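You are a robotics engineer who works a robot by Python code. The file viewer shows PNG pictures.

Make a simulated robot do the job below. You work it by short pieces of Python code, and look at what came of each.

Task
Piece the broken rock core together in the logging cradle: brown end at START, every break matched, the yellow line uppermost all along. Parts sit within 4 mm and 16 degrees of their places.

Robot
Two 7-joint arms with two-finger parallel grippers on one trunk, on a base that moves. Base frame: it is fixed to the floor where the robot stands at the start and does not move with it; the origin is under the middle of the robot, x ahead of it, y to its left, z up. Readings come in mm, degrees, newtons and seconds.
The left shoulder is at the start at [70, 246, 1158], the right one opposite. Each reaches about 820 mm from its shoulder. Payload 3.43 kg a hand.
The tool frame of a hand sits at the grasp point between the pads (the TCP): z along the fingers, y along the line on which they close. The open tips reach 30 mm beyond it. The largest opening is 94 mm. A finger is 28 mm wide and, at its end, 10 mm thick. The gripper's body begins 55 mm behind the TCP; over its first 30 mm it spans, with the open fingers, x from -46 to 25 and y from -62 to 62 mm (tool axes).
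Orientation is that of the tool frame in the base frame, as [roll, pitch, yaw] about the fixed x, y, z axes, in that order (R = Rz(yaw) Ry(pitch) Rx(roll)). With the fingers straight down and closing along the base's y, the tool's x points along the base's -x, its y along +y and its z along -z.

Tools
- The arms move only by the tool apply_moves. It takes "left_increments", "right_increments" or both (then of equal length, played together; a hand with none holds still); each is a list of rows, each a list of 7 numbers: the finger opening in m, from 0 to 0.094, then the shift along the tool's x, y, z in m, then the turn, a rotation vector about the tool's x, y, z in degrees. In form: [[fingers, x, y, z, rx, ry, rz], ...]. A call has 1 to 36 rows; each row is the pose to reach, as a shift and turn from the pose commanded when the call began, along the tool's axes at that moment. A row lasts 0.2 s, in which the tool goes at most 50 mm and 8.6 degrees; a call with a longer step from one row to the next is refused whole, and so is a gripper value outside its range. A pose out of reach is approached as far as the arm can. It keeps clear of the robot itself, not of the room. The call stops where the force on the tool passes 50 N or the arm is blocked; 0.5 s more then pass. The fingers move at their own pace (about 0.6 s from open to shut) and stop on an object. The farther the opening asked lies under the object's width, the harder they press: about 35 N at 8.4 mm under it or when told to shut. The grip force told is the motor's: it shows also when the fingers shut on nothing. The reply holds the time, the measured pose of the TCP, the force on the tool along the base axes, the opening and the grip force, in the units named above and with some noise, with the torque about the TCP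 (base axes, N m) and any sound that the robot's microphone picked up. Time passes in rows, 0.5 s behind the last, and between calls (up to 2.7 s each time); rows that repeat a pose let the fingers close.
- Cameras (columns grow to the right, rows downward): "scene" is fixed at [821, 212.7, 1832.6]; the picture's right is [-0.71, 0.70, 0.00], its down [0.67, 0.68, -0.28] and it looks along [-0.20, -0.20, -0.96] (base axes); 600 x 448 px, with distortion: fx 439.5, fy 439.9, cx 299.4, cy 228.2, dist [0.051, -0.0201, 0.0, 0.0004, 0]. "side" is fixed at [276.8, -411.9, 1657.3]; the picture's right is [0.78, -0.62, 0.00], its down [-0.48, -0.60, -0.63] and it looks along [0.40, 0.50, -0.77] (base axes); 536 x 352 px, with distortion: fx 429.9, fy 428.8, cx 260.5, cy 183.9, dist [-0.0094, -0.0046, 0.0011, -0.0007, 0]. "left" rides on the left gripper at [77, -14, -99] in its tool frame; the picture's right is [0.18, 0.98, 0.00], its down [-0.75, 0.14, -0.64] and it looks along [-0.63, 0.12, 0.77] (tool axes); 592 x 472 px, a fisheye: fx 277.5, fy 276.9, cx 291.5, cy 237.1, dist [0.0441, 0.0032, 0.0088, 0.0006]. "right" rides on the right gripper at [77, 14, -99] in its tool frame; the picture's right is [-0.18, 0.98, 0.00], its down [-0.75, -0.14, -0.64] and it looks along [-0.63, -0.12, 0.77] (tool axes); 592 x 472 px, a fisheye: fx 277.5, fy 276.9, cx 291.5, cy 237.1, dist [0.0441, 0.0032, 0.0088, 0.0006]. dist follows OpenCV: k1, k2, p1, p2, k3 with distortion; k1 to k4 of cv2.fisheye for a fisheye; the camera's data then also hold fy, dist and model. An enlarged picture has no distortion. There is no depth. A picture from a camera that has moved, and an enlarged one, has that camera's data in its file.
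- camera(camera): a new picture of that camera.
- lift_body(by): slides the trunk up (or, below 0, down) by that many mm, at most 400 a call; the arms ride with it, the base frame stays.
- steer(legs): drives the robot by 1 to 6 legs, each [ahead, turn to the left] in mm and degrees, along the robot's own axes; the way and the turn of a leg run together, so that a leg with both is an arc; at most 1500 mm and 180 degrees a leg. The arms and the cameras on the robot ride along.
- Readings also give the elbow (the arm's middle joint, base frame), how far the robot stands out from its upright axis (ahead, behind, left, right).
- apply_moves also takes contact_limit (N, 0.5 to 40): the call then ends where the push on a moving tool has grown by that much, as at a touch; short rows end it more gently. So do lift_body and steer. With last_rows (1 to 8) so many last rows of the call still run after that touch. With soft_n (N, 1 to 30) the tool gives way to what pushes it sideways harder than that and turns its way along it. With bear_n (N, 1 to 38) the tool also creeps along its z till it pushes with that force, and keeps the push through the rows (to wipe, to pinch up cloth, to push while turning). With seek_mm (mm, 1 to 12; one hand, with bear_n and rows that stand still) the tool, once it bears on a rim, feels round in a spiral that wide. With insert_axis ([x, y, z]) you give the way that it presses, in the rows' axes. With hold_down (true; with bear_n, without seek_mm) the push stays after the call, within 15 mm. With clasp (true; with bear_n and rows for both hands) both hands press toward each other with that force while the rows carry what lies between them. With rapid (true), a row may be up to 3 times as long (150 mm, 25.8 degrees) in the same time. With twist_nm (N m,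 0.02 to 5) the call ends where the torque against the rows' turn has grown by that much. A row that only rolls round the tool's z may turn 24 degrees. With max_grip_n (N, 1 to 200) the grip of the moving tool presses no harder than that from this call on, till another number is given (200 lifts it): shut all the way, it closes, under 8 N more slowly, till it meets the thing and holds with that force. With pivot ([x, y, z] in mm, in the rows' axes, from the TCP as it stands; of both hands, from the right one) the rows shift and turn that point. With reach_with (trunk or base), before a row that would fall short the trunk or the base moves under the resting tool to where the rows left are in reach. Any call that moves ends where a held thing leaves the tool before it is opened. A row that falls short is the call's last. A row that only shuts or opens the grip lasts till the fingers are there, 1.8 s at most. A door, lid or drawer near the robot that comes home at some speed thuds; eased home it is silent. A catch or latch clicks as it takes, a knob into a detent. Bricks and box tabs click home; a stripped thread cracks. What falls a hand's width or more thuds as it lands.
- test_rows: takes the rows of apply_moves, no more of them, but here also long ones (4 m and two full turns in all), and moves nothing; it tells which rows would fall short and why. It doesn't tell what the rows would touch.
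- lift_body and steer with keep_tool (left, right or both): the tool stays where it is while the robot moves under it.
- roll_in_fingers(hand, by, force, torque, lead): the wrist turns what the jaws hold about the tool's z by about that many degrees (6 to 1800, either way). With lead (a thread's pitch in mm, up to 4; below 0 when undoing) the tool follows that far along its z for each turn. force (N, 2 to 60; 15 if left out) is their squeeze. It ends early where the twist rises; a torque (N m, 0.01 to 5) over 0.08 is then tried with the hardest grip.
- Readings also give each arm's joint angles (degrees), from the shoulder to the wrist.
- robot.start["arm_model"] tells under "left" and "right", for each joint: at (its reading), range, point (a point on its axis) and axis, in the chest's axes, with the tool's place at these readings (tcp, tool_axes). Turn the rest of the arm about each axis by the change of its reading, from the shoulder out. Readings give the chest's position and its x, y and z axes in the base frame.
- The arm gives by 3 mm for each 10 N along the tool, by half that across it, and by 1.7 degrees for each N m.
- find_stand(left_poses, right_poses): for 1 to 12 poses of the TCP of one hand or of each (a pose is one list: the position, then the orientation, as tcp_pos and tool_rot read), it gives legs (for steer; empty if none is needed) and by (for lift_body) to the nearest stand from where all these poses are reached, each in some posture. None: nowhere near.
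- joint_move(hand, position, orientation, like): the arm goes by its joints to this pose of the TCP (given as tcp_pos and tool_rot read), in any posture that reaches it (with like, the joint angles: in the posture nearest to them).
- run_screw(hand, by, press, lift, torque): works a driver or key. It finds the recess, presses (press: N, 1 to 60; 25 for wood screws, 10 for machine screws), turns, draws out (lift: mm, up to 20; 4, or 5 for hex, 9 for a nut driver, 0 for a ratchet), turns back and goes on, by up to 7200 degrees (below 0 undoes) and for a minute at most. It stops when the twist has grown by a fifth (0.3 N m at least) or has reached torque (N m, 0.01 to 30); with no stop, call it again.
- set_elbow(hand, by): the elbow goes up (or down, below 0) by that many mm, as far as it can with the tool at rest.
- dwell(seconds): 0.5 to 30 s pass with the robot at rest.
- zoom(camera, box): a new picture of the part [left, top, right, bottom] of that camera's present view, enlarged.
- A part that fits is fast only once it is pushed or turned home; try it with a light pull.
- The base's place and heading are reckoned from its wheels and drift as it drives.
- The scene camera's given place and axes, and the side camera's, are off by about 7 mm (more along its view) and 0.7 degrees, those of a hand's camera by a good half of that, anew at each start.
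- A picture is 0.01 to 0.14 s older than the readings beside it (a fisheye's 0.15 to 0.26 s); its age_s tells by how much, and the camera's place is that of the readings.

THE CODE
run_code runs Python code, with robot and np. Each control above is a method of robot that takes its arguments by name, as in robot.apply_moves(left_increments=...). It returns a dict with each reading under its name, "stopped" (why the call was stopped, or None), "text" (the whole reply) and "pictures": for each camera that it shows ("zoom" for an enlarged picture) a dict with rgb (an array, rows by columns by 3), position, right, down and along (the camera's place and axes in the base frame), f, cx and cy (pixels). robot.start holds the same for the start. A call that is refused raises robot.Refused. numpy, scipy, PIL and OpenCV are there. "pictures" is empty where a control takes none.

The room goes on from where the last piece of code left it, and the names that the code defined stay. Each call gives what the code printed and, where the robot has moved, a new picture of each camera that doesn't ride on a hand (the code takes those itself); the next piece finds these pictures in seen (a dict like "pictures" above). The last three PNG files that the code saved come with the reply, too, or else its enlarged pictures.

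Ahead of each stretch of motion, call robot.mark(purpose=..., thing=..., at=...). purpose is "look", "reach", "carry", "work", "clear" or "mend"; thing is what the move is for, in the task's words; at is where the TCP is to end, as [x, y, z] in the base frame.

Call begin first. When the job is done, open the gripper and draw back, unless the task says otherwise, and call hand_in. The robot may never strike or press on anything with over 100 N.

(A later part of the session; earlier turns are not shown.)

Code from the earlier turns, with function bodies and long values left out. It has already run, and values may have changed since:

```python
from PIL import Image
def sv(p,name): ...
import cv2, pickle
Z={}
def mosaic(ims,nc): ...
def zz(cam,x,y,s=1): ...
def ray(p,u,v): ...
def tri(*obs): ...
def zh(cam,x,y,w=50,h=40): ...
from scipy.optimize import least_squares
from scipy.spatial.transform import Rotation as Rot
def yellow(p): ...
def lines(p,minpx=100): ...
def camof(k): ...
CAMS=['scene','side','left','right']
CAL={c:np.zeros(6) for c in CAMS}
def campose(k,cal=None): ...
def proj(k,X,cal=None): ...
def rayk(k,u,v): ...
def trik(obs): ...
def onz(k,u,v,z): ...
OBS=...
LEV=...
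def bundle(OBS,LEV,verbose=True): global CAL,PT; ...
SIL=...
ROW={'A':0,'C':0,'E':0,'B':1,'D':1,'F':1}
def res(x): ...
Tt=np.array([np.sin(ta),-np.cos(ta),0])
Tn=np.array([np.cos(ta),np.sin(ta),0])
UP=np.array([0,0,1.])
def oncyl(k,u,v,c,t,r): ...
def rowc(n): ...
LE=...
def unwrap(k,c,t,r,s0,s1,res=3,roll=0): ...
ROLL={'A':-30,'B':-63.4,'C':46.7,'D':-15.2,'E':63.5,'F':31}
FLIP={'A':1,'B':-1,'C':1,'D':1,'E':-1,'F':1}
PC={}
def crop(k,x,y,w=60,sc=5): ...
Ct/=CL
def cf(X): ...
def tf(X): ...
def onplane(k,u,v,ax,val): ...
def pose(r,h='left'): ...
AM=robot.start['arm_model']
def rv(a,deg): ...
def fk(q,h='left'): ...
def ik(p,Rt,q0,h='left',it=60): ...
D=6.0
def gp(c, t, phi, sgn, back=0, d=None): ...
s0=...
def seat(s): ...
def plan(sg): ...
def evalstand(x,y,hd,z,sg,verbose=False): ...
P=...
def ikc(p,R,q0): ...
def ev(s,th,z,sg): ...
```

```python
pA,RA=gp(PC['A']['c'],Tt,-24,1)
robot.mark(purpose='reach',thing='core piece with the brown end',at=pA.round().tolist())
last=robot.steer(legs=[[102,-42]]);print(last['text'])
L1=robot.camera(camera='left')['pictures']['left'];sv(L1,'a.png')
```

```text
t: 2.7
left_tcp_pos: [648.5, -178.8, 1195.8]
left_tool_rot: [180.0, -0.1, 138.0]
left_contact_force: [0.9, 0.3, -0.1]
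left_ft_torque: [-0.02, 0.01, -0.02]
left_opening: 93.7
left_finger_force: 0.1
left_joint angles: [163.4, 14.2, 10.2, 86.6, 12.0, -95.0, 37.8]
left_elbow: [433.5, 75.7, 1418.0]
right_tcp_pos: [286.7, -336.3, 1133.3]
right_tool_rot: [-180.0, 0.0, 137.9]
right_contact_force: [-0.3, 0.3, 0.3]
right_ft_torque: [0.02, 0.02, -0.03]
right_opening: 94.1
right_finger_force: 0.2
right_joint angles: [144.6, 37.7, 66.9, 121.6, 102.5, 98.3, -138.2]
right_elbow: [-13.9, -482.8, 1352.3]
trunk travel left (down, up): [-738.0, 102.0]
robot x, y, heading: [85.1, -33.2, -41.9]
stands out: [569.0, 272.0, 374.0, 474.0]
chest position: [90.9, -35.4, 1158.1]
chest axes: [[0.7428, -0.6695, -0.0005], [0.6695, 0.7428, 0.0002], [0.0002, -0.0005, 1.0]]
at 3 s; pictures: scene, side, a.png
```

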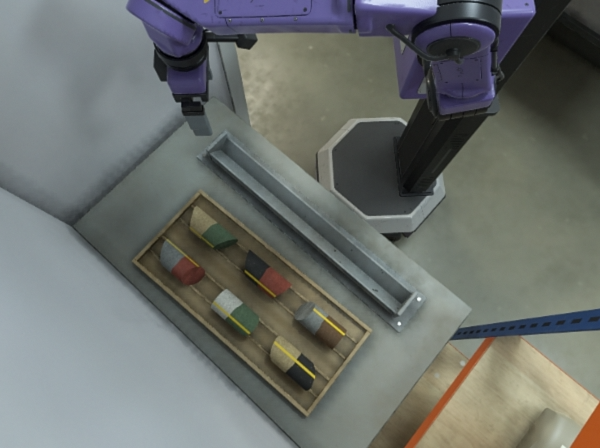

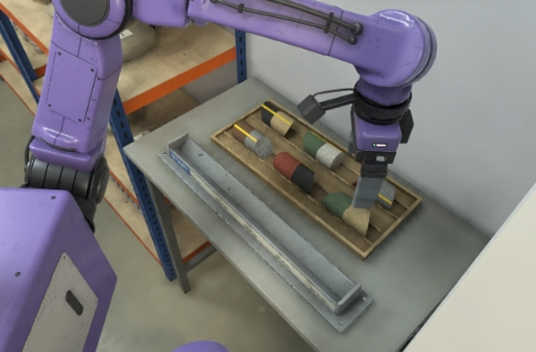

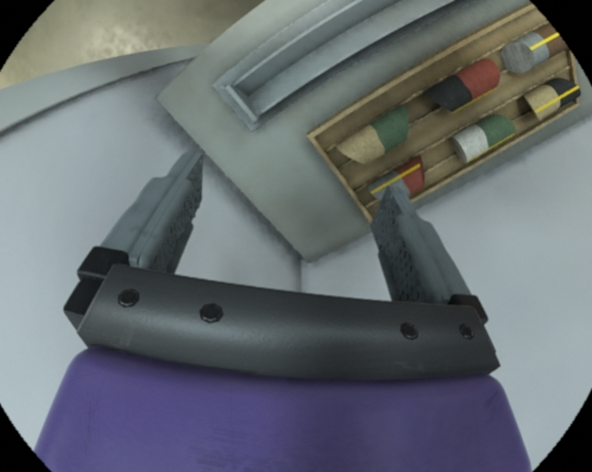

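```python
r=robot.camera(camera='left');print(r.keys(),r['text'])
Z['l1N']=zh('left',250,95);Z['l1E']=zh('left',370,160,66,52);Z['l1F']=zh('left',515,100,70,60)
Z['sc1L']=zz('scene',185,100);Z['sd1L']=zz('side',368,185)
def overlay(k,pts):
    im=Z[k]['rgb'].copy()
    for n,X in pts.items():
        o,R=campose(k)
        if (X-o)@R[:,2]<=0: continue
        u,v=proj(k,X)[0]
        if 0<=u<im.shape[1] and 0<=v<im.shape[0]:
            cv2.circle(im,(int(round(u)),int(round(v))),2,(255,0,255),-1);print(k,n,round(u,1),round(v,1))
    return im
Image.fromarray(np.hstack([overlay(k,PT) for k in['l1N','l1E','l1F']])).save('a.png')
for k in['l1E','l1F']:print(k,lines(Z[k]))
P1=pose(last)
tips={(x,y):P1[0]+P1[1]@[x,y,30] for x in(-14,14) for y in(-57,-47,47,57)}
Image.fromarray(np.hstack([overlay('sc1L',tips),np.pad(overlay('sd1L',tips),((0,96),(0,0),(0,0)))])).save('b.png')
from scipy.interpolate import PchipInterpolator
def mkrows(cur,g0,wps,v=40,w=7,nmin=2,piv=24):
    # smooth path through waypoints (p,R,opening mm); the point between the pads is interpolated
    p0,R0=cur;W=[(p0,R0,g0)]+list(wps)
    C=np.array([p+R[:,2]*piv for p,R,g in W]);G=np.array([g for p,R,g in W],float)
    Q=[Rot.from_matrix(R).as_quat() for p,R,g in W]
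    for i in range(1,len(Q)):
        if Q[i]@Q[i-1]<0:Q[i]=-Q[i]
    Q=np.array(Q)
    dt=[max(np.linalg.norm(C[i+1]-C[i])/v,np.degrees(Rot.from_matrix(W[i][1].T@W[i+1][1]).magnitude())/w,.5) for i in range(len(W)-1)]
    T=np.r_[0,np.cumsum(dt)];f=PchipInterpolator(T,np.c_[C,Q,G])
    tt=np.linspace(0,T[-1],400);Y=f(tt);Rr=Rot.from_quat(Y[:,3:7])
    ds=np.maximum(np.maximum(np.linalg.norm(np.diff(Y[:,:3],axis=0),axis=1)/v,np.degrees((Rr[:-1].inv()*Rr[1:]).magnitude())/w),1e-6)
    S=np.r_[0,np.cumsum(ds)];n=nmin
    while True:
        i=np.arange(n);sp=np.minimum(1,np.minimum(i+1,n-i)/3)
        if sp.sum()>=S[-1]:break
        n+=1
    rows=[]
    for y in f(np.interp(np.cumsum(sp)/sp.sum()*S[-1],S,tt)):
        R=Rot.from_quat(y[3:7]).as_matrix();p=y[:3]-R[:,2]*piv
        rows.append([float(np.clip(y[7]/1000,0,.094)),*map(float,R0.T@(p-p0)/1000),*map(float,Rot.from_matrix(R0.T@R).as_rotvec(degrees=True))])
    return rows
CMD=P1;GR=93.7
wA=[(*gp(PC['A']['c'],Tt,-22,1,back=110),72),(*gp(PC['A']['c'],Tt,-24,1,back=50),66)]
rows=mkrows(CMD,GR,wA);print(len(rows));print(robot.test_rows(left_increments=rows)['text'])
```

```text
dict_keys(['stopped', 'text', 'taken', 'pictures']) taken
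l1N bNf 322.0 502.2
l1N bNn 151.9 277.3
l1N VN 297.1 345.7
l1E tNR 8.5 244.0
l1E B0 254.9 465.7
l1E B1 473.3 341.2
l1F stain 455.4 53.8
l1F tNL 501.3 142.7
l1F tFL 427.3 453.9
l1F A0 463.2 270.7
l1F A1 320.0 364.2
l1F D0 440.7 412.4
l1F D1 289.3 495.4
l1E [(array([263.7, 457.1]), array([482.7, 330.7]), np.float64(10.1))]
l1F [(array([324.1, 356.7]), array([468. , 261.4]), np.float64(6.9)), (array([292.6, 489.9]), array([444.9, 405.1]), np.float64(4.9))]
sc1L (-14, -57) 370.3 93.7
sc1L (-14, -47) 369.9 124.2
sc1L (-14, 47) 366.0 422.0
sc1L (14, -57) 468.3 89.6
sc1L (14, -47) 468.2 120.1
sc1L (14, 47) 467.7 417.5
sd1L (-14, -57) 280.6 317.4
sd1L (-14, -47) 276.4 283.7
sd1L (14, -57) 162.6 311.5
sd1L (14, -47) 159.6 277.9
16
left hand would fall short: row 7, 8, 9, 10, 11, 12, 13, 14 (row 7: joint 1, 6 at its end (1 is at the shoulder); short by 9.0 mm and 1.0 degrees; another posture of the arm reaches the last pose; with reach_with the robot looks for a place from which the rows are in reach)
at 3 s; pictures: scene, side, a.png, b.png
```

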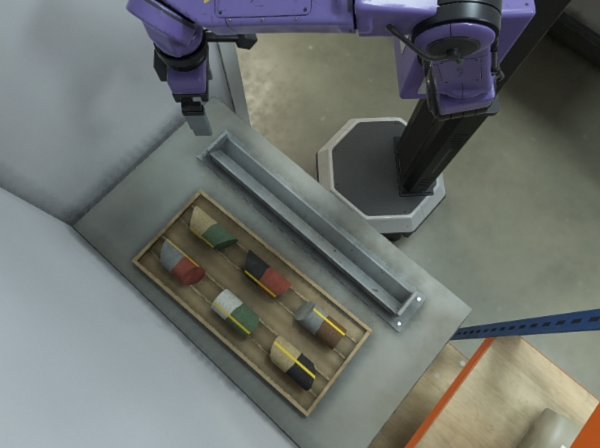

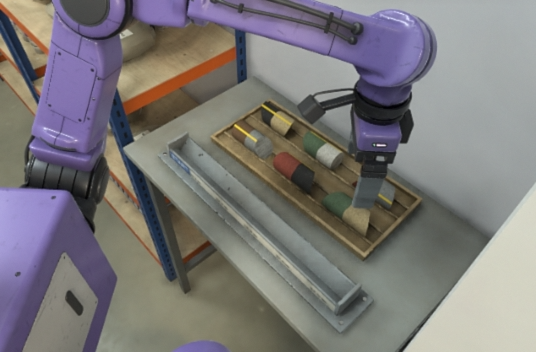

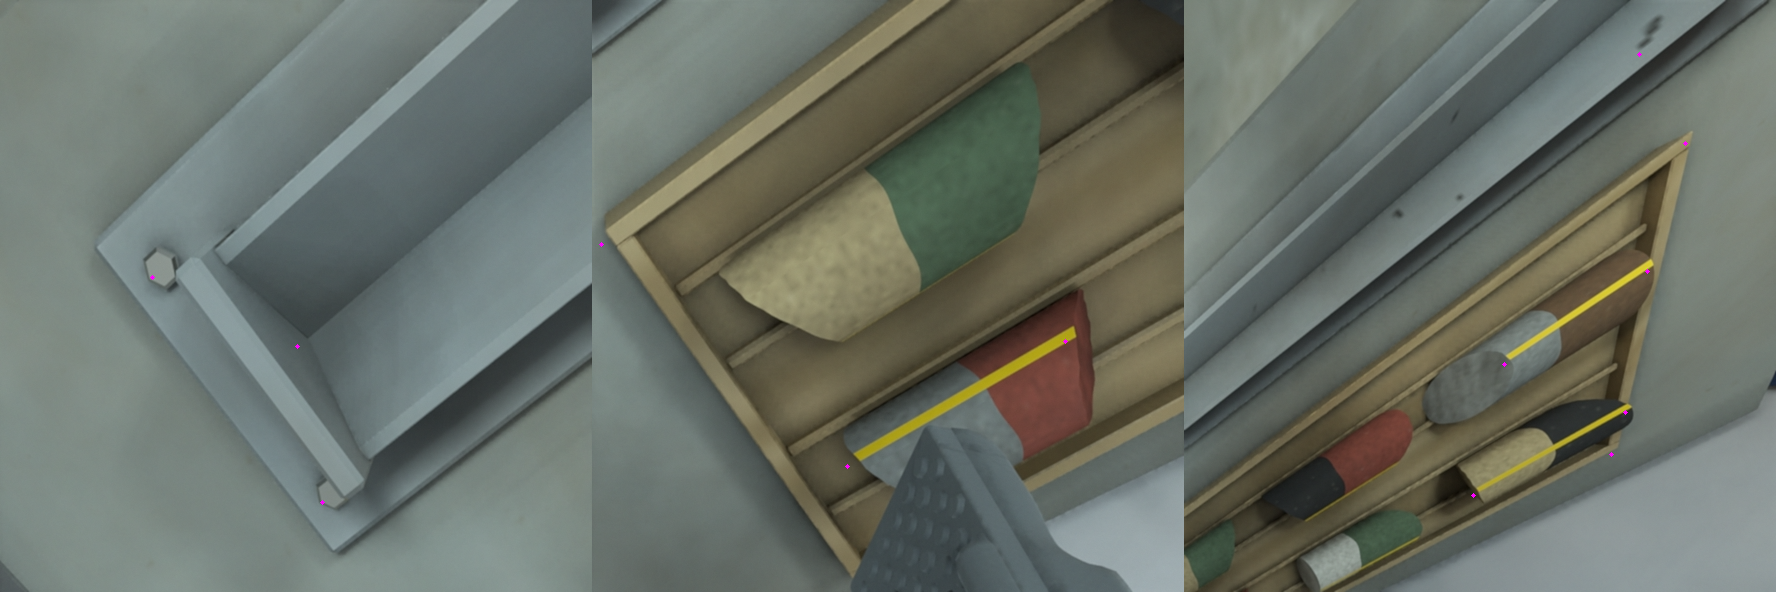

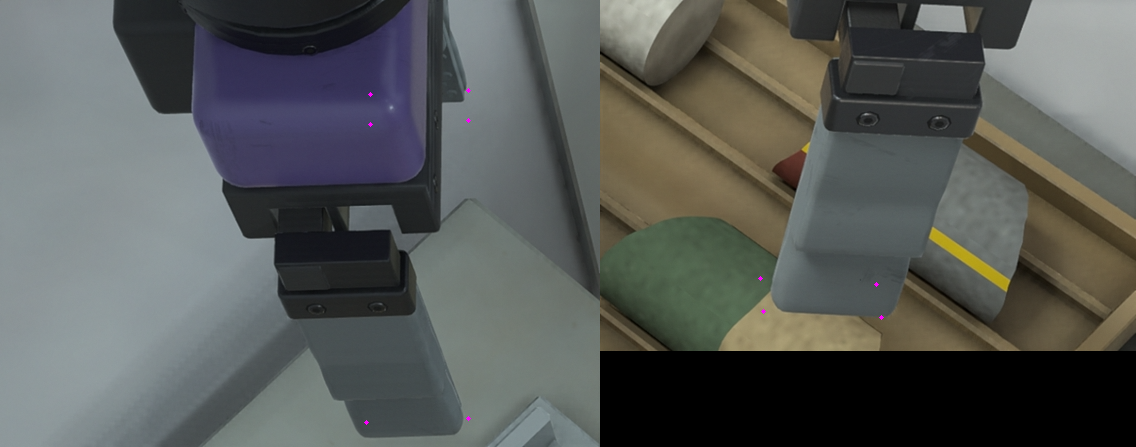

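```python
def rel(cur,ps):
    p0,R0=cur
    return [[.06,*map(float,R0.T@(p-p0)/1000),*map(float,Rot.from_matrix(R0.T@R).as_rotvec(degrees=True))] for p,R in ps]
def up(pr,h): return pr[0]+h*UP,pr[1]
def tst(ps): print(robot.test_rows(left_increments=rel(CMD,ps))['text'])
cA=PC['A']['c']
for ph in(-10,-15,-20,-24):
    print(ph);tst([gp(cA+90*UP+60*Tt,Tt,-5,1),gp(cA,Tt,ph,1,back=45),gp(cA,Tt,ph,1),up(gp(cA,Tt,ph,1),20),up(gp(seat(55),Ct,5,1),30),gp(seat(47),Ct,5,1)])
seq=[gp(cA+90*UP+60*Tt,Tt,-5,1),up(gp(seat(55),Ct,5,1),45)]
cB=PC['B']['c']
for ph in(-20,-26):
    print('B',ph);tst(seq+[gp(cB,Tt,ph,1,back=45),gp(cB,Tt,ph,1),gp(cB,Tt,5,1),gp(cB,Tt,ph,1),up(gp(cB,Tt,ph,1),60),gp(np.array([740,30,960.]),-Tn,0,1),up(gp(seat(140),Ct,-5,-1),40),gp(seat(135),Ct,-5,-1)])
    tst(seq+[gp(cB,Tt,ph,1,back=45),gp(cB,Tt,ph,1),gp(cB,Tt,5,1),gp(cB,Tt,ph,1),up(gp(cB,Tt,ph,1),60),gp(np.array([740,30,960.]),Tn,0,1),up(gp(seat(140),Ct,-5,-1),40),gp(seat(135),Ct,-5,-1)])
```

```text
-10
every row is in reach
-15
every row is in reach
-20
every row is in reach
-24
every row is in reach
B -20
every row is in reach
every row is in reach
B -26
every row is in reach
every row is in reach
at 3 s; pictures: scene, side
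```

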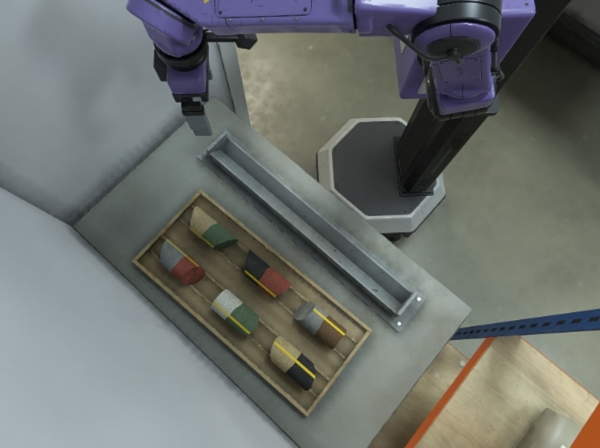

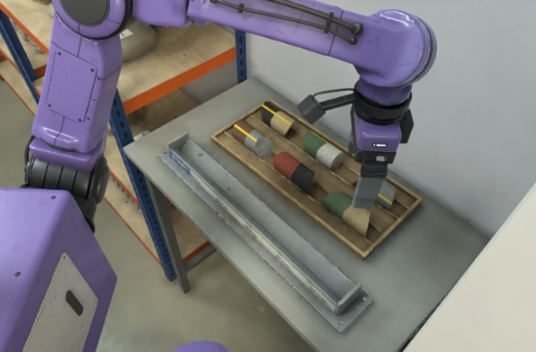

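```python
LOG=[]
def brief(r):
    print('t',r['t'],'stopped',r['stopped'],'tcp',r['left_tcp_pos'],r['left_tool_rot'],'F',r['left_contact_force'],'T',r['left_ft_torque'],'open',r['left_opening'],r['left_finger_force'],'q',r['left_joint angles'],'chest',r['chest position'])
    for l in r['text'].split('\n'):
        if not l.startswith(('left_','right_','t:','trunk','robot x','stands','chest')): print('   ',l)
def go(wps,v=40,w=7,test=True,extra=0,**kw):
    global CMD,GR,last
    rows=mkrows(CMD,GR,wps,v,w);rows+=[rows[-1]]*extra
    if test:
        t=robot.test_rows(left_increments=rows)['text']
        if 'every row is in reach' not in t: raise RuntimeError(t)
    last=robot.apply_moves(left_increments=rows,**kw);LOG.append(last);brief(last)
    CMD=pose(last) if last['stopped'] else (wps[-1][0],wps[-1][1]);GR=wps[-1][2]
    m=pose(last);print('   rows',len(rows),'err',(m[0]-wps[-1][0]).round(1),Rot.from_matrix(m[1]@wps[-1][1].T).as_rotvec(degrees=True).round(1))
    return last
robot.mark(purpose='reach',thing='core piece with the brown end',at=pA.round().tolist())
go([(*gp(cA+90*UP+50*Tt-25*Tn,Tt,-12,1),70),(*gp(cA,Tt,-24,1,back=44),64)])
sv(robot.camera(camera='left')['pictures']['left'],'a.png')
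```

```text
t 6.1 stopped None tcp [715.9, 209.1, 950.3] [155.8, -0.3, 95.7] F [0.7, -0.6, -0.7] T [0.02, -0.01, 0.0] open 64.1 0.1 q [143.8, 140.6, 59.7, 124.1, -92.1, -120.7, -18.3] chest [89.5, -34.0, 1156.8]
    left joints allow a turn about the tool's z of: [150.0, -190.0]
   rows 14 err [ 0.5 -0.1 -1. ] [ 0.3 -0.2  0.1]
at 6 s; pictures: scene, side, a.png
```

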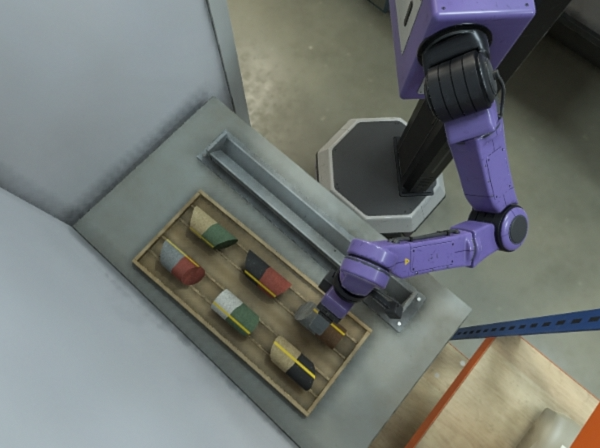

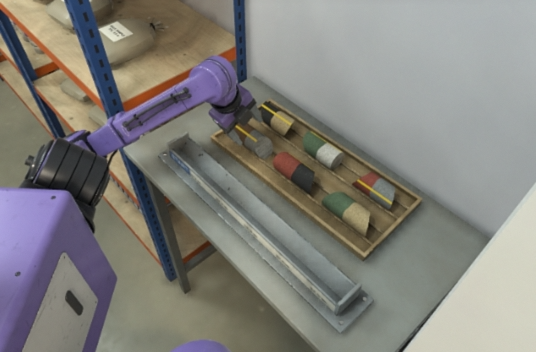

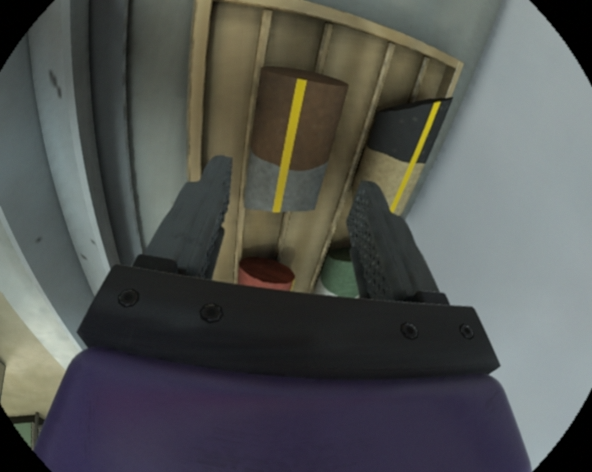

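```python
print(last['left_elbow'])
P2=pose(last)
Z['l2A']=zh('left',295,150,110,100);Z['l2D']=zh('left',410,130,90,90);Z['l2C']=zh('left',85,120,80,80)
Z['sc2']=zz('scene',328,312);Z['sd2']=zz('side',240,125)
print(lines(Z['l2A']),lines(Z['l2D']))
def tipsof(P,g): return {(x,y):P[0]+P[1]@[x,y,30] for x in(-14,14) for y in(-g/2-10,-g/2,g/2,g/2+10)}
t2=tipsof(P2,64)
Image.fromarray(np.hstack([overlay(k,{**PT,**t2}) for k in['l2A','l2D','l2C']])).save('a.png')
Image.fromarray(np.hstack([overlay('sc2',t2),np.pad(overlay('sd2',t2),((0,96),(0,0),(0,0)))])).save('b.png')
```

```text
[361.9, 324.4, 980.8]
[(array([251.3, 478.4]), array([311.1, 147.5]), np.float64(20.6)), (array([515. , 475.8]), array([591.7, 323. ]), np.float64(11.4))] [(array([162.3, 567. ]), array([310.6, 278.4]), np.float64(12.8))]
l2A A0 312.2 206.6
l2A A1 252.3 513.2
l2A D1 496.5 528.9
l2A (-14, -42.0) 103.5 455.1
l2A (-14, -32.0) 145.1 461.6
l2A (-14, 32.0) 396.7 501.4
l2A (-14, 42.0) 433.9 507.3
l2A (14, -42.0) 103.3 345.9
l2A (14, -32.0) 150.4 354.3
l2A (14, 32.0) 433.5 404.7
l2A (14, 42.0) 475.1 412.1
l2D tFL 403.8 178.4
l2D D0 300.2 323.9
l2D (14, 32.0) 83.0 497.6
l2D (14, 42.0) 123.7 504.9
l2C VS 45.2 45.8
l2C stain 302.5 454.1
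l2C tNL 505.8 299.9
l2C (14, -42.0) 546.4 543.5
l2C (14, -32.0) 569.1 547.6
sc2 (-14, -42.0) 332.4 153.1
sc2 (-14, -32.0) 317.0 172.3
sc2 (-14, 32.0) 213.4 301.1
sc2 (-14, 42.0) 196.4 322.2
sc2 (14, -42.0) 396.1 204.8
sc2 (14, -32.0) 381.0 224.4
sc2 (14, 32.0) 279.6 356.2
sc2 (14, 42.0) 263.0 377.8
sd2 (-14, -42.0) 260.0 303.3
sd2 (-14, -32.0) 276.1 285.1
sd2 (-14, 32.0) 378.6 169.6
sd2 (-14, 42.0) 394.5 151.6
sd2 (14, -42.0) 214.4 268.1
sd2 (14, -32.0) 230.3 250.2
sd2 (14, 32.0) 331.8 136.2
sd2 (14, 42.0) 347.6 118.4
at 6 s; pictures: a.png, b.png
```

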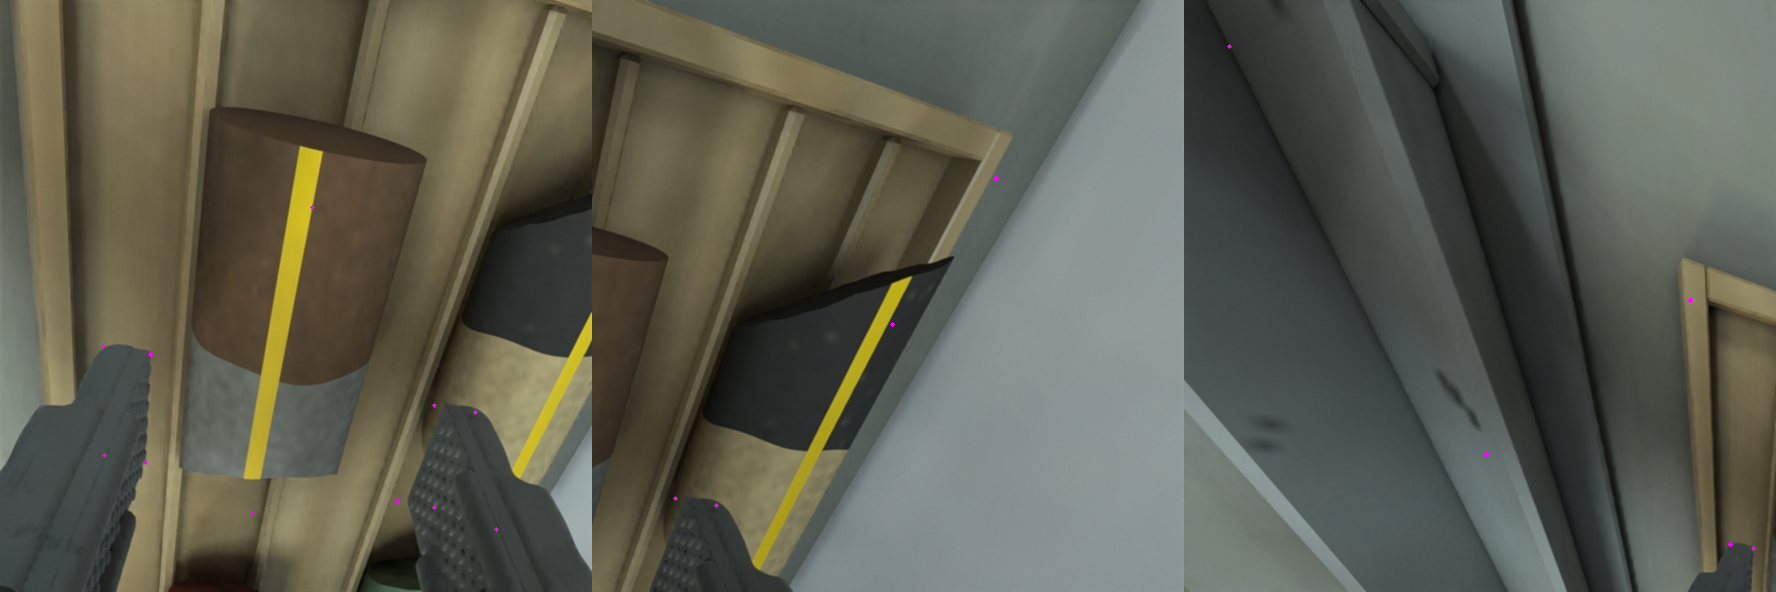

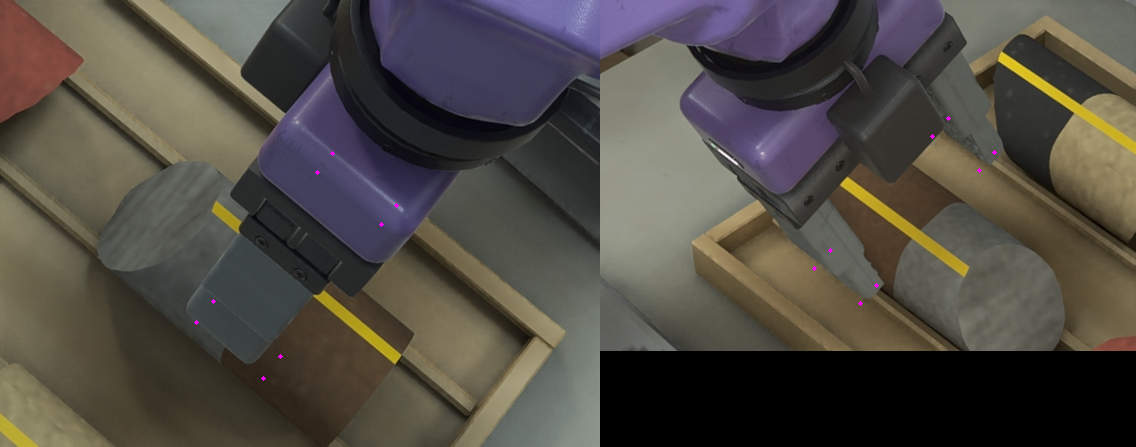

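```python
for n,o in {'bNn':[('l1N',160,268)],'VN':[('l1N',308,337)],'tNR':[('l1E',14,232)],'B0':[('l1E',263.7,457.1)],'B1':[('l1E',482.7,330.7)],
 'A0':[('l1F',468,261.4),('l2A',311.1,147.5)],'A1':[('l1F',324.1,356.7),('l2A',251.3,478.4)],'D0':[('l1F',444.9,405.1),('l2D',310.6,278.4)],'D1':[('l1F',292.6,489.9)],
 'tNL':[('l1F',507,131),('l2C',499,258)],'tFL':[('l2D',420,135)],'stain':[('l1F',460,44),('l2C',288,417)]}.items(): OBS[n]=[x for x in OBS[n] if x[0] not in [y[0] for y in o]]+o
OBS['tNR']=[x for x in OBS['tNR'] if x[0]!='scE']
P0=pose(robot.start)
HP={0:P0,1:P1,2:P2};HG={0:93.7,1:93.7,2:64.1}
def stn(k): return int(k[1]) if k[0]=='l' and k[1].isdigit() else 0
# (picture, station, sx, sy, outer?, u, v)
FO=[('lF1',0,1,-1,0,467,129),('lF1',0,-1,-1,0,473,368),('lF2',0,1,1,0,206,123),('lF2',0,-1,1,0,108,335),('l2A',2,1,-1,0,152,352),('l2A',2,1,1,0,447,404),('l2A',2,-1,1,0,409,498),
('sc1L',1,0,1,1,410,436),('sd1L',1,0,-1,1,233,315),('sdL',0,0,-1,1,367,316),('sdL',0,1,1,0,166,174),('sdL',0,-1,1,0,249,139),('scL',0,-1,1,0,371,406),('sc2',2,0,1,1,216,341),('sd2',2,-1,-1,0,283,292),('sd2',2,-1,1,0,386,166)]
def rawpose(k): return campose(k,{c:np.zeros(6) for c in CAMS})
for k in Z:
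    if k[0]=='l':
        o,R=rawpose(k);p,Rt=HP[stn(k)];print(k,(Rt.T@(o-p)).round(1),Rot.from_matrix(Rt.T@R).as_rotvec(degrees=True).round(2))
RAW={k:rawpose(k) for k in Z}
def rvm(v): return Rot.from_rotvec(np.radians(v)).as_matrix()
names=list(OBS)
def un(x): return {c:x[6*i:6*i+6] for i,c in enumerate(CAMS)},x[24:27],x[27:45].reshape(3,6),x[45:50],dict(zip(names,x[50:].reshape(-1,3)))
def model(x):
    cal,od,hn,fp,P=un(x);Ro=rv(UP,od[2]);to=np.r_[od[:2],0]
    def stT(s,o,R):
        dR=rvm(hn[s][3:]);o=HP[s][0]+dR@(o-HP[s][0])+hn[s][:3];R=dR@R
        return (Ro@o+to,Ro@R) if s==0 else (o,R)
    cp={}
    for k in USED:
        o,R=RAW[k];c=cal[camof(k)];o,R=o+R@c[:3],R@rvm(c[3:])
        cp[k]=stT(stn(k),o,R) if k[0]=='l' else (Ro@o+to,Ro@R)
    def pj(k,X):
        q=(X-cp[k][0])@cp[k][1];p=Z[k];return np.array([p['f']*q[0]/q[2]+p['cx'],p['f']*q[1]/q[2]+p['cy']]),q[2]/p['f']
    r1=[pj(k,P[n])[0]-[u,v] for n in names for k,u,v in OBS[n]];r2=[]
    for k,s,sx,sy,ou,u,v in FO:
        o,R=stT(s,*HP[s]);X=o+R@[sx*fp[0],sy*(HG[s]/2+(fp[3] if ou else fp[1])),fp[4] if ou else fp[2]];a,m=pj(k,X);r2.append((a-[u,v])*m)
    return np.array(r1),np.array(r2),cp
def res(x):
    cal,od,hn,fp,P=un(x);r1,r2,cp=model(x)
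    return np.r_[r1.ravel()/1.2,r2.ravel()/.6,np.concatenate([cal[c]/((1 if c in('scene','side') else .55)*np.array([4,4,6,.4,.4,.4])) for c in CAMS]),od/[8,8,1],(hn/[.7,.7,.7,.1,.1,.1]).ravel(),(fp-[13.7,.5,29.7,9,29])/[.5,.7,.4,1,.8],[(P[a][2]-P[b][2])/.3 for a,b in LEV]]
USED=sorted({k for n in names for k,u,v in OBS[n]}|{f[0] for f in FO})
sol=least_squares(res,np.r_[np.concatenate([CAL[c] for c in CAMS]),np.zeros(21),[13.7,.5,29.7,9,29],np.array([PT[n] for n in names]).ravel()])
cal,od,hn,fp,Pn=un(sol.x);print(sol.cost,{c:cal[c].round(2) for c in cal},od.round(2),hn.round(2),fp.round(1))
r1,r2,cp=model(sol.x);print(np.abs(r1).max(),r1.std(),r2.round(1).tolist())
sd=np.sqrt(np.diag(np.linalg.inv(sol.jac.T@sol.jac)))[50:].reshape(-1,3)
for n,e in zip(names,sd): print(n,Pn[n].round(1),(Pn[n]-PT[n]).round(1),e.round(1))
```

```text
lS [  76.5  -16.4 -100.5] [-33.26 -27.53  75.9 ]
lN [  76.5  -16.4 -100.5] [-33.26 -27.53  75.9 ]
lA [  76.5  -16.4 -100.5] [-33.26 -27.53  75.9 ]
lE [  76.5  -16.4 -100.5] [-33.26 -27.53  75.9 ]
lW [  76.5  -16.4 -100.5] [-33.26 -27.53  75.9 ]
lW2 [  76.5  -16.4 -100.5] [-33.26 -27.53  75.9 ]
lF1 [  76.5  -16.4 -100.5] [-33.26 -27.53  75.9 ]
lF2 [  76.5  -16.4 -100.5] [-33.26 -27.53  75.9 ]
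l1N [ 77.7 -14.  -99.9] [-33.4  -27.69  75.88]
l1E [ 77.7 -14.  -99.9] [-33.4  -27.69  75.88]
l1F [ 77.7 -14.  -99.9] [-33.4  -27.69  75.88]
l2A [ 78.1 -12.9 -99.7] [-33.21 -27.69  75.88]
l2D [ 78.1 -12.9 -99.7] [-33.21 -27.69  75.88]
l2C [ 78.1 -12.9 -99.7] [-33.21 -27.69  75.88]
92.59010382830525 {'scene': array([-1.16, -1.04,  1.62, -0.98,  0.39,  0.11]), 'side': array([ 1.34,  2.21, -2.9 , -0.15,  0.12, -0.05]), 'left': array([-0.43,  1.01,  8.27,  0.03, -0.06, -0.12]), 'right': array([-0.58, -2.31, -0.96,  0.16, -0.05, -0.19])} [-2.54  1.94  0.28] [[ 0.21  0.17 -0.19 -0.02  0.04  0.02]
 [-0.01  0.39  0.49  0.07 -0.01 -0.02]
 [ 0.03 -0.41 -0.16 -0.1   0.07  0.03]] [13.9  1.  29.4 11.5 29.6]
2.418542302257663 0.6084155221866228 [[1.1, -0.8], [1.2, -0.5], [1.9, -1.0], [1.5, -0.5], [-2.7, -0.3], [-1.8, -0.0], [-2.1, 1.0], [-0.3, 0.1], [-0.4, 0.2], [0.1, 0.1], [0.9, -0.7], [-1.0, 0.7], [0.7, 0.4], [-0.7, -2.4], [-0.2, -2.0], [1.2, 0.9]]
bSn [551.3 327.7 859.7] [-0.9  7.  -6.3] [0.9 0.9 0.9]
bSf [621.2 332.4 859.7] [-0.4  7.3 -6.3] [0.9 0.9 1. ]
bNf [ 660.7 -259.   859.7] [ 2.8  3.6 -6.5] [0.9 0.9 1. ]
bNn [ 590.3 -263.7  859.8] [ 2.   2.9 -6.3] [0.9 0.9 0.9]
VS [587.8 307.8 864.2] [-0.6  6.9 -6.1] [0.9 0.8 1. ]
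VN [ 623.7 -239.   864.2] [ 2.7  3.5 -6.1] [0.9 0.9 1. ]
stain [612.9 243.5 885.1] [ 0.   6.6 -6.2] [0.8 0.7 0.9]
tNL [674.  301.1 867.6] [-0.1  7.2 -5.4] [0.8 0.8 0.9]
tNR [ 726.2 -196.8  867.4] [ 1.5  4.  -5.4] [0.9 0.8 0.9]
tFL [892.4 323.8 867.9] [ 1.6  8.8 -5.3] [1.  0.9 0.9]
A0 [726.6 264.  904.5] [ 0.5  7.3 -5.9] [0.8 0.7 0.8]
A1 [734.8 183.4 904.5] [ 1.   6.8 -5.9] [0.7 0.7 0.8]
D0 [827.9 278.9 907.2] [ 1.2  7.9 -5.7] [0.8 0.8 0.9]
D1 [838.7 173.2 907.3] [ 1.8  7.1 -5.6] [0.8 0.7 0.9]
B0 [ 855.9 -147.9  895.4] [ 3.5  5.1 -5.9] [0.9 0.8 0.9]
B1 [846.3 -53.5 895.4] [ 3.1  5.8 -5.9] [0.8 0.7 0.9]
at 6 s; pictures: none, as the robot has not moved
```

```python
HE0=(np.array([77.4,-14.3,-99.8]),rvm([-33.29,-27.64,75.89]))
def model(x):
    cal,od,hn,fp,P=un(x);Ro=rv(UP,od[2]);to=np.r_[od[:2],0]
    def hand(s):
        o,R=HP[s][0]+hn[s][:3],rvm(hn[s][3:])@HP[s][1]
        return (Ro@o+to,Ro@R) if s==0 else (o,R)
    H=[hand(s) for s in range(3)];cp={}
    for k in USED:
        c=cal[camof(k)]
        if k[0]=='l': p,Rt=H[stn(k)];o,R=p+Rt@HE0[0],Rt@HE0[1]
        else: o,R=RAW[k];o,R=Ro@o+to,Ro@R
        cp[k]=(o+R@c[:3],R@rvm(c[3:]))
    def pj(k,X):
        q=(X-cp[k][0])@cp[k][1];p=Z[k];return np.array([p['f']*q[0]/q[2]+p['cx'],p['f']*q[1]/q[2]+p['cy']]),q[2]/p['f']
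    r1=[pj(k,P[n])[0]-[u,v] for n in names for k,u,v in OBS[n]];r2=[]
    for k,s,sx,sy,ou,u,v in FO:
        o,R=H[s];X=o+R@[sx*fp[0],sy*(HG[s]/2+(fp[3] if ou else fp[1])),fp[4] if ou else fp[2]];a,m=pj(k,X);r2.append((a-[u,v])*m)
    return np.array(r1),np.array(r2),cp
def res(x):
    cal,od,hn,fp,P=un(x);r1,r2,cp=model(x)
    return np.r_[r1.ravel()/1.,r2.ravel()/.4,np.concatenate([cal[c]/((1 if c in('scene','side') else .6)*np.array([4,4,8,.45,.45,.45])) for c in CAMS]),od/[8,8,1],(hn/[1,1,1,.15,.15,.15]).ravel(),(fp-[13.7,.5,29.7,9,29])/[.5,.7,.4,1,.8],[(P[a][2]-P[b][2])/.3 for a,b in LEV]]
sol=least_squares(res,sol.x)
cal,od,hn,fp,Pn=un(sol.x);print(sol.cost,{c:cal[c].round(2) for c in cal},od.round(2),hn.round(2),fp.round(1))
r1,r2,cp=model(sol.x);print(np.abs(r1).max(),r1.std(),r2.round(1).tolist())
for n in names: print(n,Pn[n].round(1))
PT=dict(Pn);FIX={'scene':cp['scA'],'side':cp['sdA'],'right':cp['rS']}
c=cal['left'];HE=(HE0[0]+HE0[1]@c[:3],HE0[1]@rvm(c[3:]))
for k in Z:
    if k[0]=='l': Z[k]['pose']=cp[['lS','l1N','l2A'][stn(k)]]
def campose(k,cal=None): return Z[k]['pose'] if k[0]=='l' else FIX[camof(k)]
Ct=PT['VN']-PT['VS'];Ct[2]=0;CL=np.linalg.norm(Ct);Ct/=CL;Cn=np.cross(UP,Ct);print(CL,Ct)
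def onface(k,u,v):
    o,d=rayk(k,u,v);l=((PT['VS']-29.8*Cn-o)@Cn)/(d@Cn);return cf(o+l*d)
print(onface('sdS',313,284),onface('sdN',112,92),onface('sdM',212,182),onface('sdM',55,32))
```

```text
99.02580639660212 {'scene': array([-2.58, -0.06,  3.27, -0.88,  0.6 ,  0.15]), 'side': array([ 1.41,  1.4 , -0.58, -0.19,  0.  ,  0.11]), 'left': array([-0.54,  1.15,  8.4 ,  0.11, -0.2 , -0.04]), 'right': array([ 0.45, -2.01, -1.92,  0.33, -0.06, -0.17])} [-1.62  0.75  0.27] [[ 0.15  0.11  0.15 -0.    0.14  0.07]
 [-0.25  0.48  0.1   0.14 -0.08  0.04]
 [ 0.28 -0.49  0.01 -0.13 -0.03  0.01]] [13.8  0.8 29.5 11.2 29.6]
2.3393695768882594 0.7065697055086982 [[-0.5, -0.1], [-0.3, 0.1], [0.3, -0.5], [-0.1, -0.0], [-0.9, -0.6], [-0.2, -0.6], [-0.3, 0.4], [-0.1, 0.2], [-0.4, -0.1], [0.3, 0.0], [1.1, -0.3], [-0.9, 0.9], [0.1, 0.2], [-0.6, -1.3], [0.3, -2.7], [1.3, 0.2]]
bSn [550.9 327.1 860.7]
bSf [620.6 331.6 860.6]
bNf [ 659.1 -258.4  860.7]
bNn [ 588.8 -263.3  861. ]
VS [587.3 307.1 865.1]
VN [ 622.1 -238.7  865.1]
stain [612.4 243.  885.7]
tNL [673.3 300.3 868.2]
tNR [ 724.4 -196.8  868. ]
tFL [891.1 322.3 868.4]
A0 [725.6 263.1 904.7]
A1 [733.8 182.7 904.6]
D0 [827.  277.7 907.2]
D1 [837.6 172.3 907.3]
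B0 [ 854.  -148.2  895.5]
B1 [844.6 -54.  895.5]
546.8848598915274 [ 0.06372303 -0.99796762  0.        ]
[114.7 -29.8  22.4] [503.1 -29.8  20.2] [303.7 -29.8  22.6] [214.3 -29.8  23.8]
at 6 s; pictures: none, as the robot has not moved
```

```python
OLDLINE={'A':(-259.1,-178.5),'B':(57.7,152.3),'C':(-100.8,-15.4),'D':(-272.8,-167.8),'E':(72.2,142.6),'F':(-118.4,-18.3)}
OFF={n:PC[n]['mid']-np.mean(OLDLINE[n]) for n in PC}
SIL2={n:[x for x in SIL[n] if x[0][:2]!='sd' and x[0]!='lE'] for n in SIL}
SIL2['A']+=[('l2A',209,116),('l2A',426,160),('l2A',181,466),('l2A',337,474)]
def res2(x):
    a,x0,x1,z,r=x;t=np.array([np.sin(a),-np.cos(a),0]);out=[]
    for n in SIL2:
        c=np.array([(x0,x1)[ROW[n]],0,z])
        for k,u,v in SIL2[n]:
            o,d=rayk(k,u,v);m=np.cross(d,t);m/=np.linalg.norm(m);out.append(abs((o-c)@m)-r)
    for n in ['A0','A1','B0','B1','D0','D1']:
        c=np.array([(x0,x1)[ROW[n[0]]],0,z]);out.append(np.linalg.norm(np.cross(PT[n]-c,t))-r-.2)
    return out
s=least_squares(res2,[.1,760,855,885,25]);print(np.degrees(s.x[0]),s.x.round(2),np.round(s.fun,1))
ta,tx0,tx1,tz,RAD=s.x
Tt=np.array([np.sin(ta),-np.cos(ta),0]);Tn=np.array([np.cos(ta),np.sin(ta),0])
for n in LE:
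    e=np.array([oncyl('sc'+n,*p,rowc(n),Tt,RAD+.2) for p in LE[n]]);PC[n]['mid']=e[:,0].mean()+OFF[n];PC[n]['c']=rowc(n)+PC[n]['mid']*Tt;ROLL[n]=e[:,1].mean();PC[n]['ll']=abs(e[0,0]-e[1,0])
    print(n,e.round(1).tolist(),PC[n]['c'].round(1),PC[n]['ll'].round(1))
print(sum(PC[n]['ll'] for n in PC))
def poly(im,k,X,col=(255,0,255)):
    o,R=campose(k)
    if ((np.array(X)-o)@R[:,2]).min()<5:return
    cv2.polylines(im,[np.round(proj(k,np.array(X))*16).astype(np.int32)],False,col,1,cv2.LINE_AA,4)
def ring(c,t,s,r=25):
    n=np.cross(UP,t);a=np.linspace(0,2*np.pi,60);return c+s*t+r*(np.sin(a)[:,None]*n+np.cos(a)[:,None]*UP)
ims=[]
for k in['l2A','sc2','sd2']:
    im=Z[k]['rgb'].copy();poly(im,k,ring(rowc('A'),Tt,(PT['A0']-rowc('A'))@Tt))
    for sy in(1,-1): poly(im,k,[P2[0]+P2[1]@[x,sy*y,30] for x,y in[(-14,32),(14,32),(14,43),(-14,43),(-14,32)]],(0,255,255))
    ims.append(np.pad(im,((0,592-im.shape[0]),(0,0),(0,0))))
Image.fromarray(np.hstack(ims)).save('a.png')
for n,o in {'rail3':[('scD',509,329),('sdA',256,33),('l2A',554,10),('l2D',204,112)],'rail2':[('scA',448,423),('l2D',38,60)]}.items():
    X,e=trik(o);print(n,tf(X),e)
print(tf(rowc('B')),tf(PT['tNL']))
Image.fromarray(mosaic([crop('l2D',200,120,30,10),crop('scD',505,325,30,10),crop('sdA',262,38,30,10)],3)).save('c.png')
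```

```text
5.743688512477057 [1.0000e-01 7.6495e+02 8.6140e+02 8.8296e+02 2.5020e+01] [-0.6 -0.1 -0.2 -0.3  0.2  0.2  0.5  0.1  0.6 -0.3 -0.2 -0.1 -0.3 -0.3
  0.  -0.2 -0.3 -0.4  0.1  0.3  0.4  0.7 -0.2 -0.  -0.   0.1  0.  -0.1
  0.3  0.2 -0.1 -0. ]
A [[-184.6, -29.9], [-265.6, -29.8]] [743.  218.1 883. ] 81.0
B [[146.9, -61.4], [52.1, -61.1]] [870.7 -92.3 883. ] 94.8
C [[-20.7, 45.9], [-106.5, 46.1]] [759.1  58.6 883. ] 85.8
D [[-174.0, -15.0], [-279.6, -14.7]] [838.6 226.8 883. ] 105.6
E [[137.7, 62.5], [67.2, 62.5]] [ 775.1 -101.2  883. ] 70.5
F [[-23.9, 30.9], [-124.4, 30.9]] [854.5  68.9 883. ] 100.5
538.1294361857482
rail3 [-299.    75.2  -21.8] [0.2, 0.7, 0.7, 0.2]
rail2 [-298.1   19.5  -20.6] [0.8, 0.8]
[ 9.7 96.   0. ] [-307.9  -61.1  -14.7]
at 6 s; pictures: a.png, c.png
```

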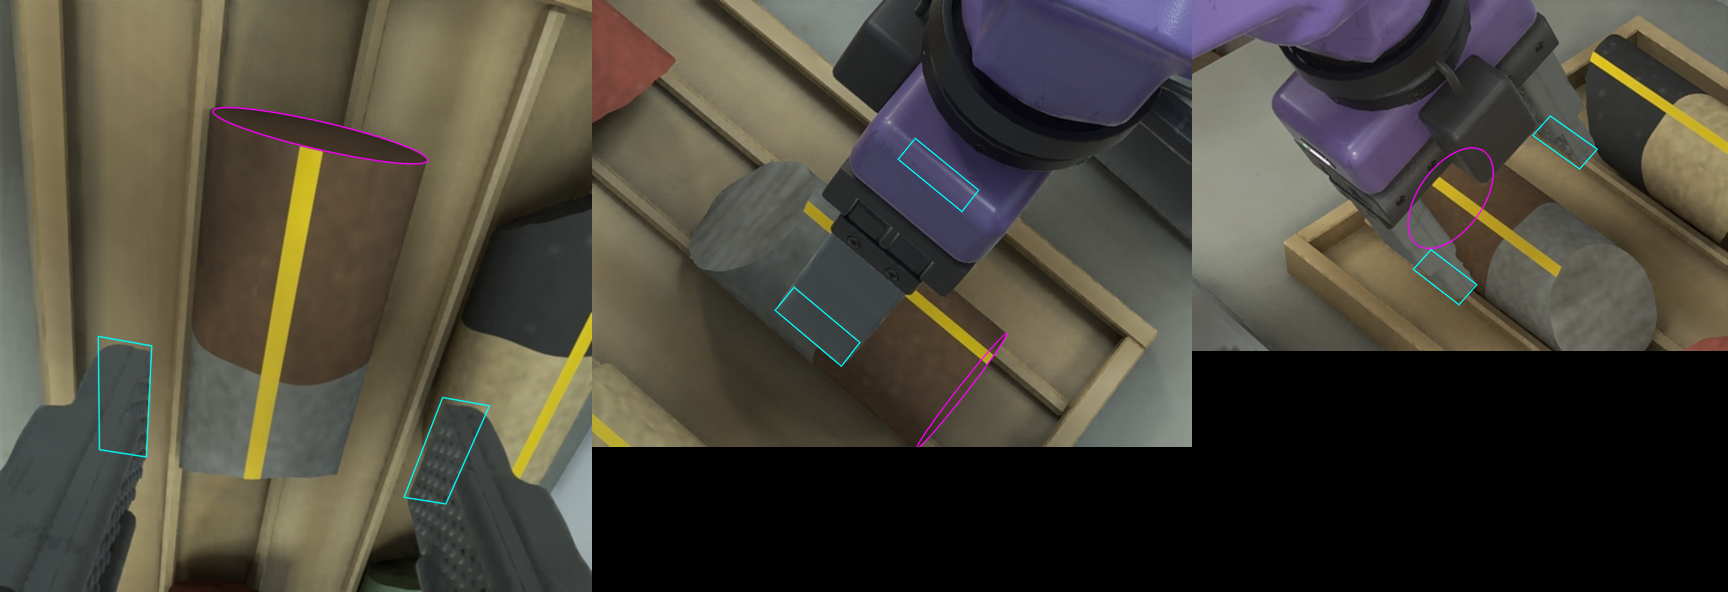

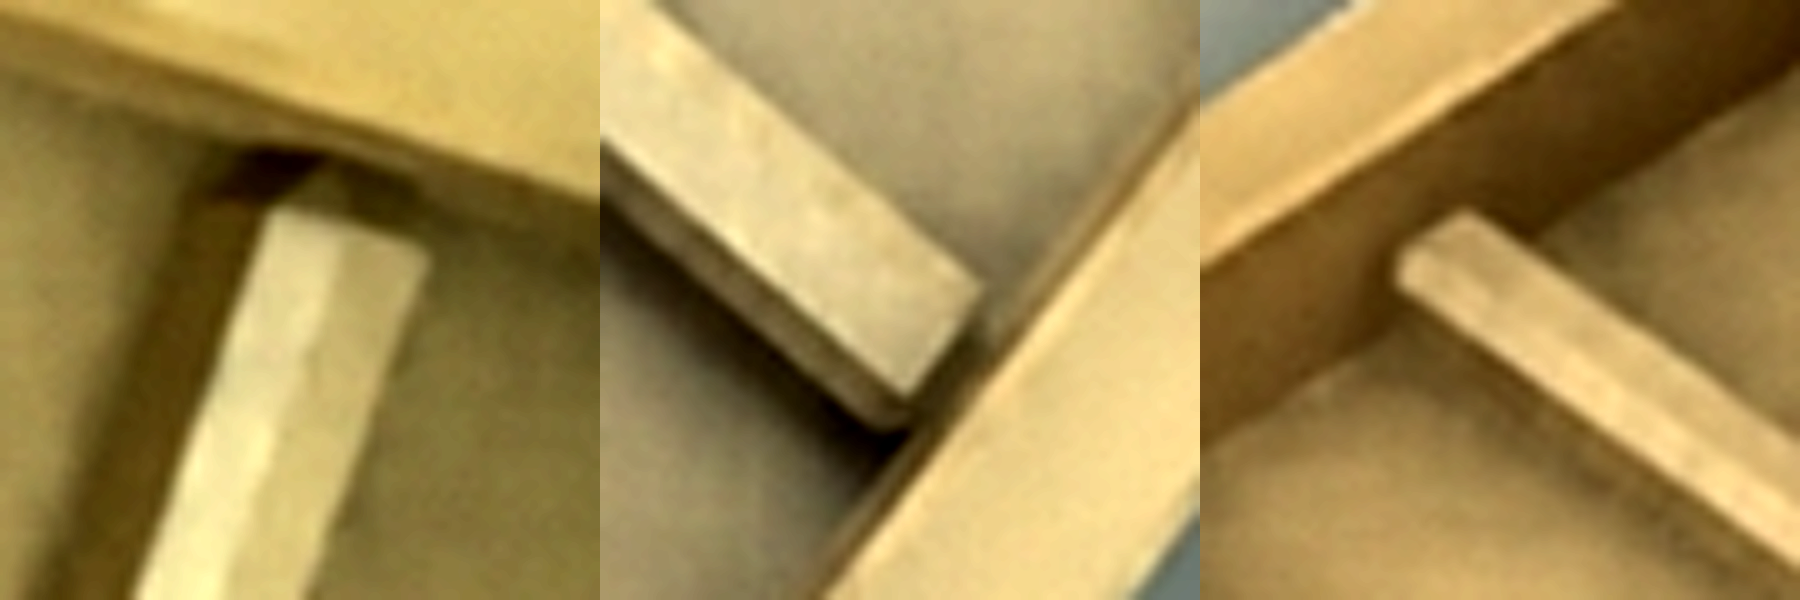

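```python
cA=PC['A']['c'];pA,RA=gp(cA,Tt,-24,1)
robot.mark(purpose='reach',thing='core piece with the brown end',at=pA.round().tolist())
go([(*gp(cA+.5*UP,Tt,-24,1,back=24),62),(*gp(cA+.5*UP,Tt,-24,1),60)],v=12,contact_limit=6)
def grip(g,**kw):
    global GR,last
    last=robot.apply_moves(left_increments=[[g/1000,0,0,0,0,0,0]],**kw);GR=g;LOG.append(last);brief(last)
def handpic(name,box=(295,190,130,120)):
    Z[name]=zh('left',*box);p,R=pose(last);Z[name]['pose']=(p+R@HE[0],R@HE[1]);Z[name]['hand']=(p,R);return Z[name]
if not last['stopped']:
    grip(0)
handpic('lgA');sv(Z['lgA'],'a.png');print(lines(Z['lgA']))
Z['sc3']=zz('scene',328,312);Z['sd3']=zz('side',240,130)
Image.fromarray(np.hstack([Z['sc3']['rgb'],np.pad(Z['sd3']['rgb'],((0,96),(0,0),(0,0)))])).save('b.png')
```

```text
t 8.8 stopped None tcp [732.9, 217.4, 905.9] [155.9, 0.2, 95.7] F [0.2, 0.0, 0.5] T [0.02, 0.01, 0.02] open 61.1 0.0 q [132.4, 136.1, 57.3, 118.1, -99.1, -100.0, -24.6] chest [89.5, -34.0, 1157.1]
    left joints allow a turn about the tool's z of: [150.0, -200.0]
   rows 7 err [-0.4  0.3  0.5] [-0.2 -0.1 -0. ]
t 10.2 stopped None tcp [733.1, 217.5, 905.9] [156.4, 0.2, 95.7] F [-0.9, -0.7, 0.6] T [0.0, 0.03, 0.02] open 50.7 35.1 q [132.3, 135.9, 57.4, 117.9, -98.7, -100.1, -24.4] chest [89.7, -33.9, 1157.1]
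    left joints allow a turn about the tool's z of: [150.0, -200.0]
[(array([256.4, 496.4]), array([328. , 183.9]), np.float64(22.3)), (array([524.3, 453.9]), array([591.8, 351.1]), np.float64(10.0))]
at 10 s; pictures: scene, side, a.png, b.png
```

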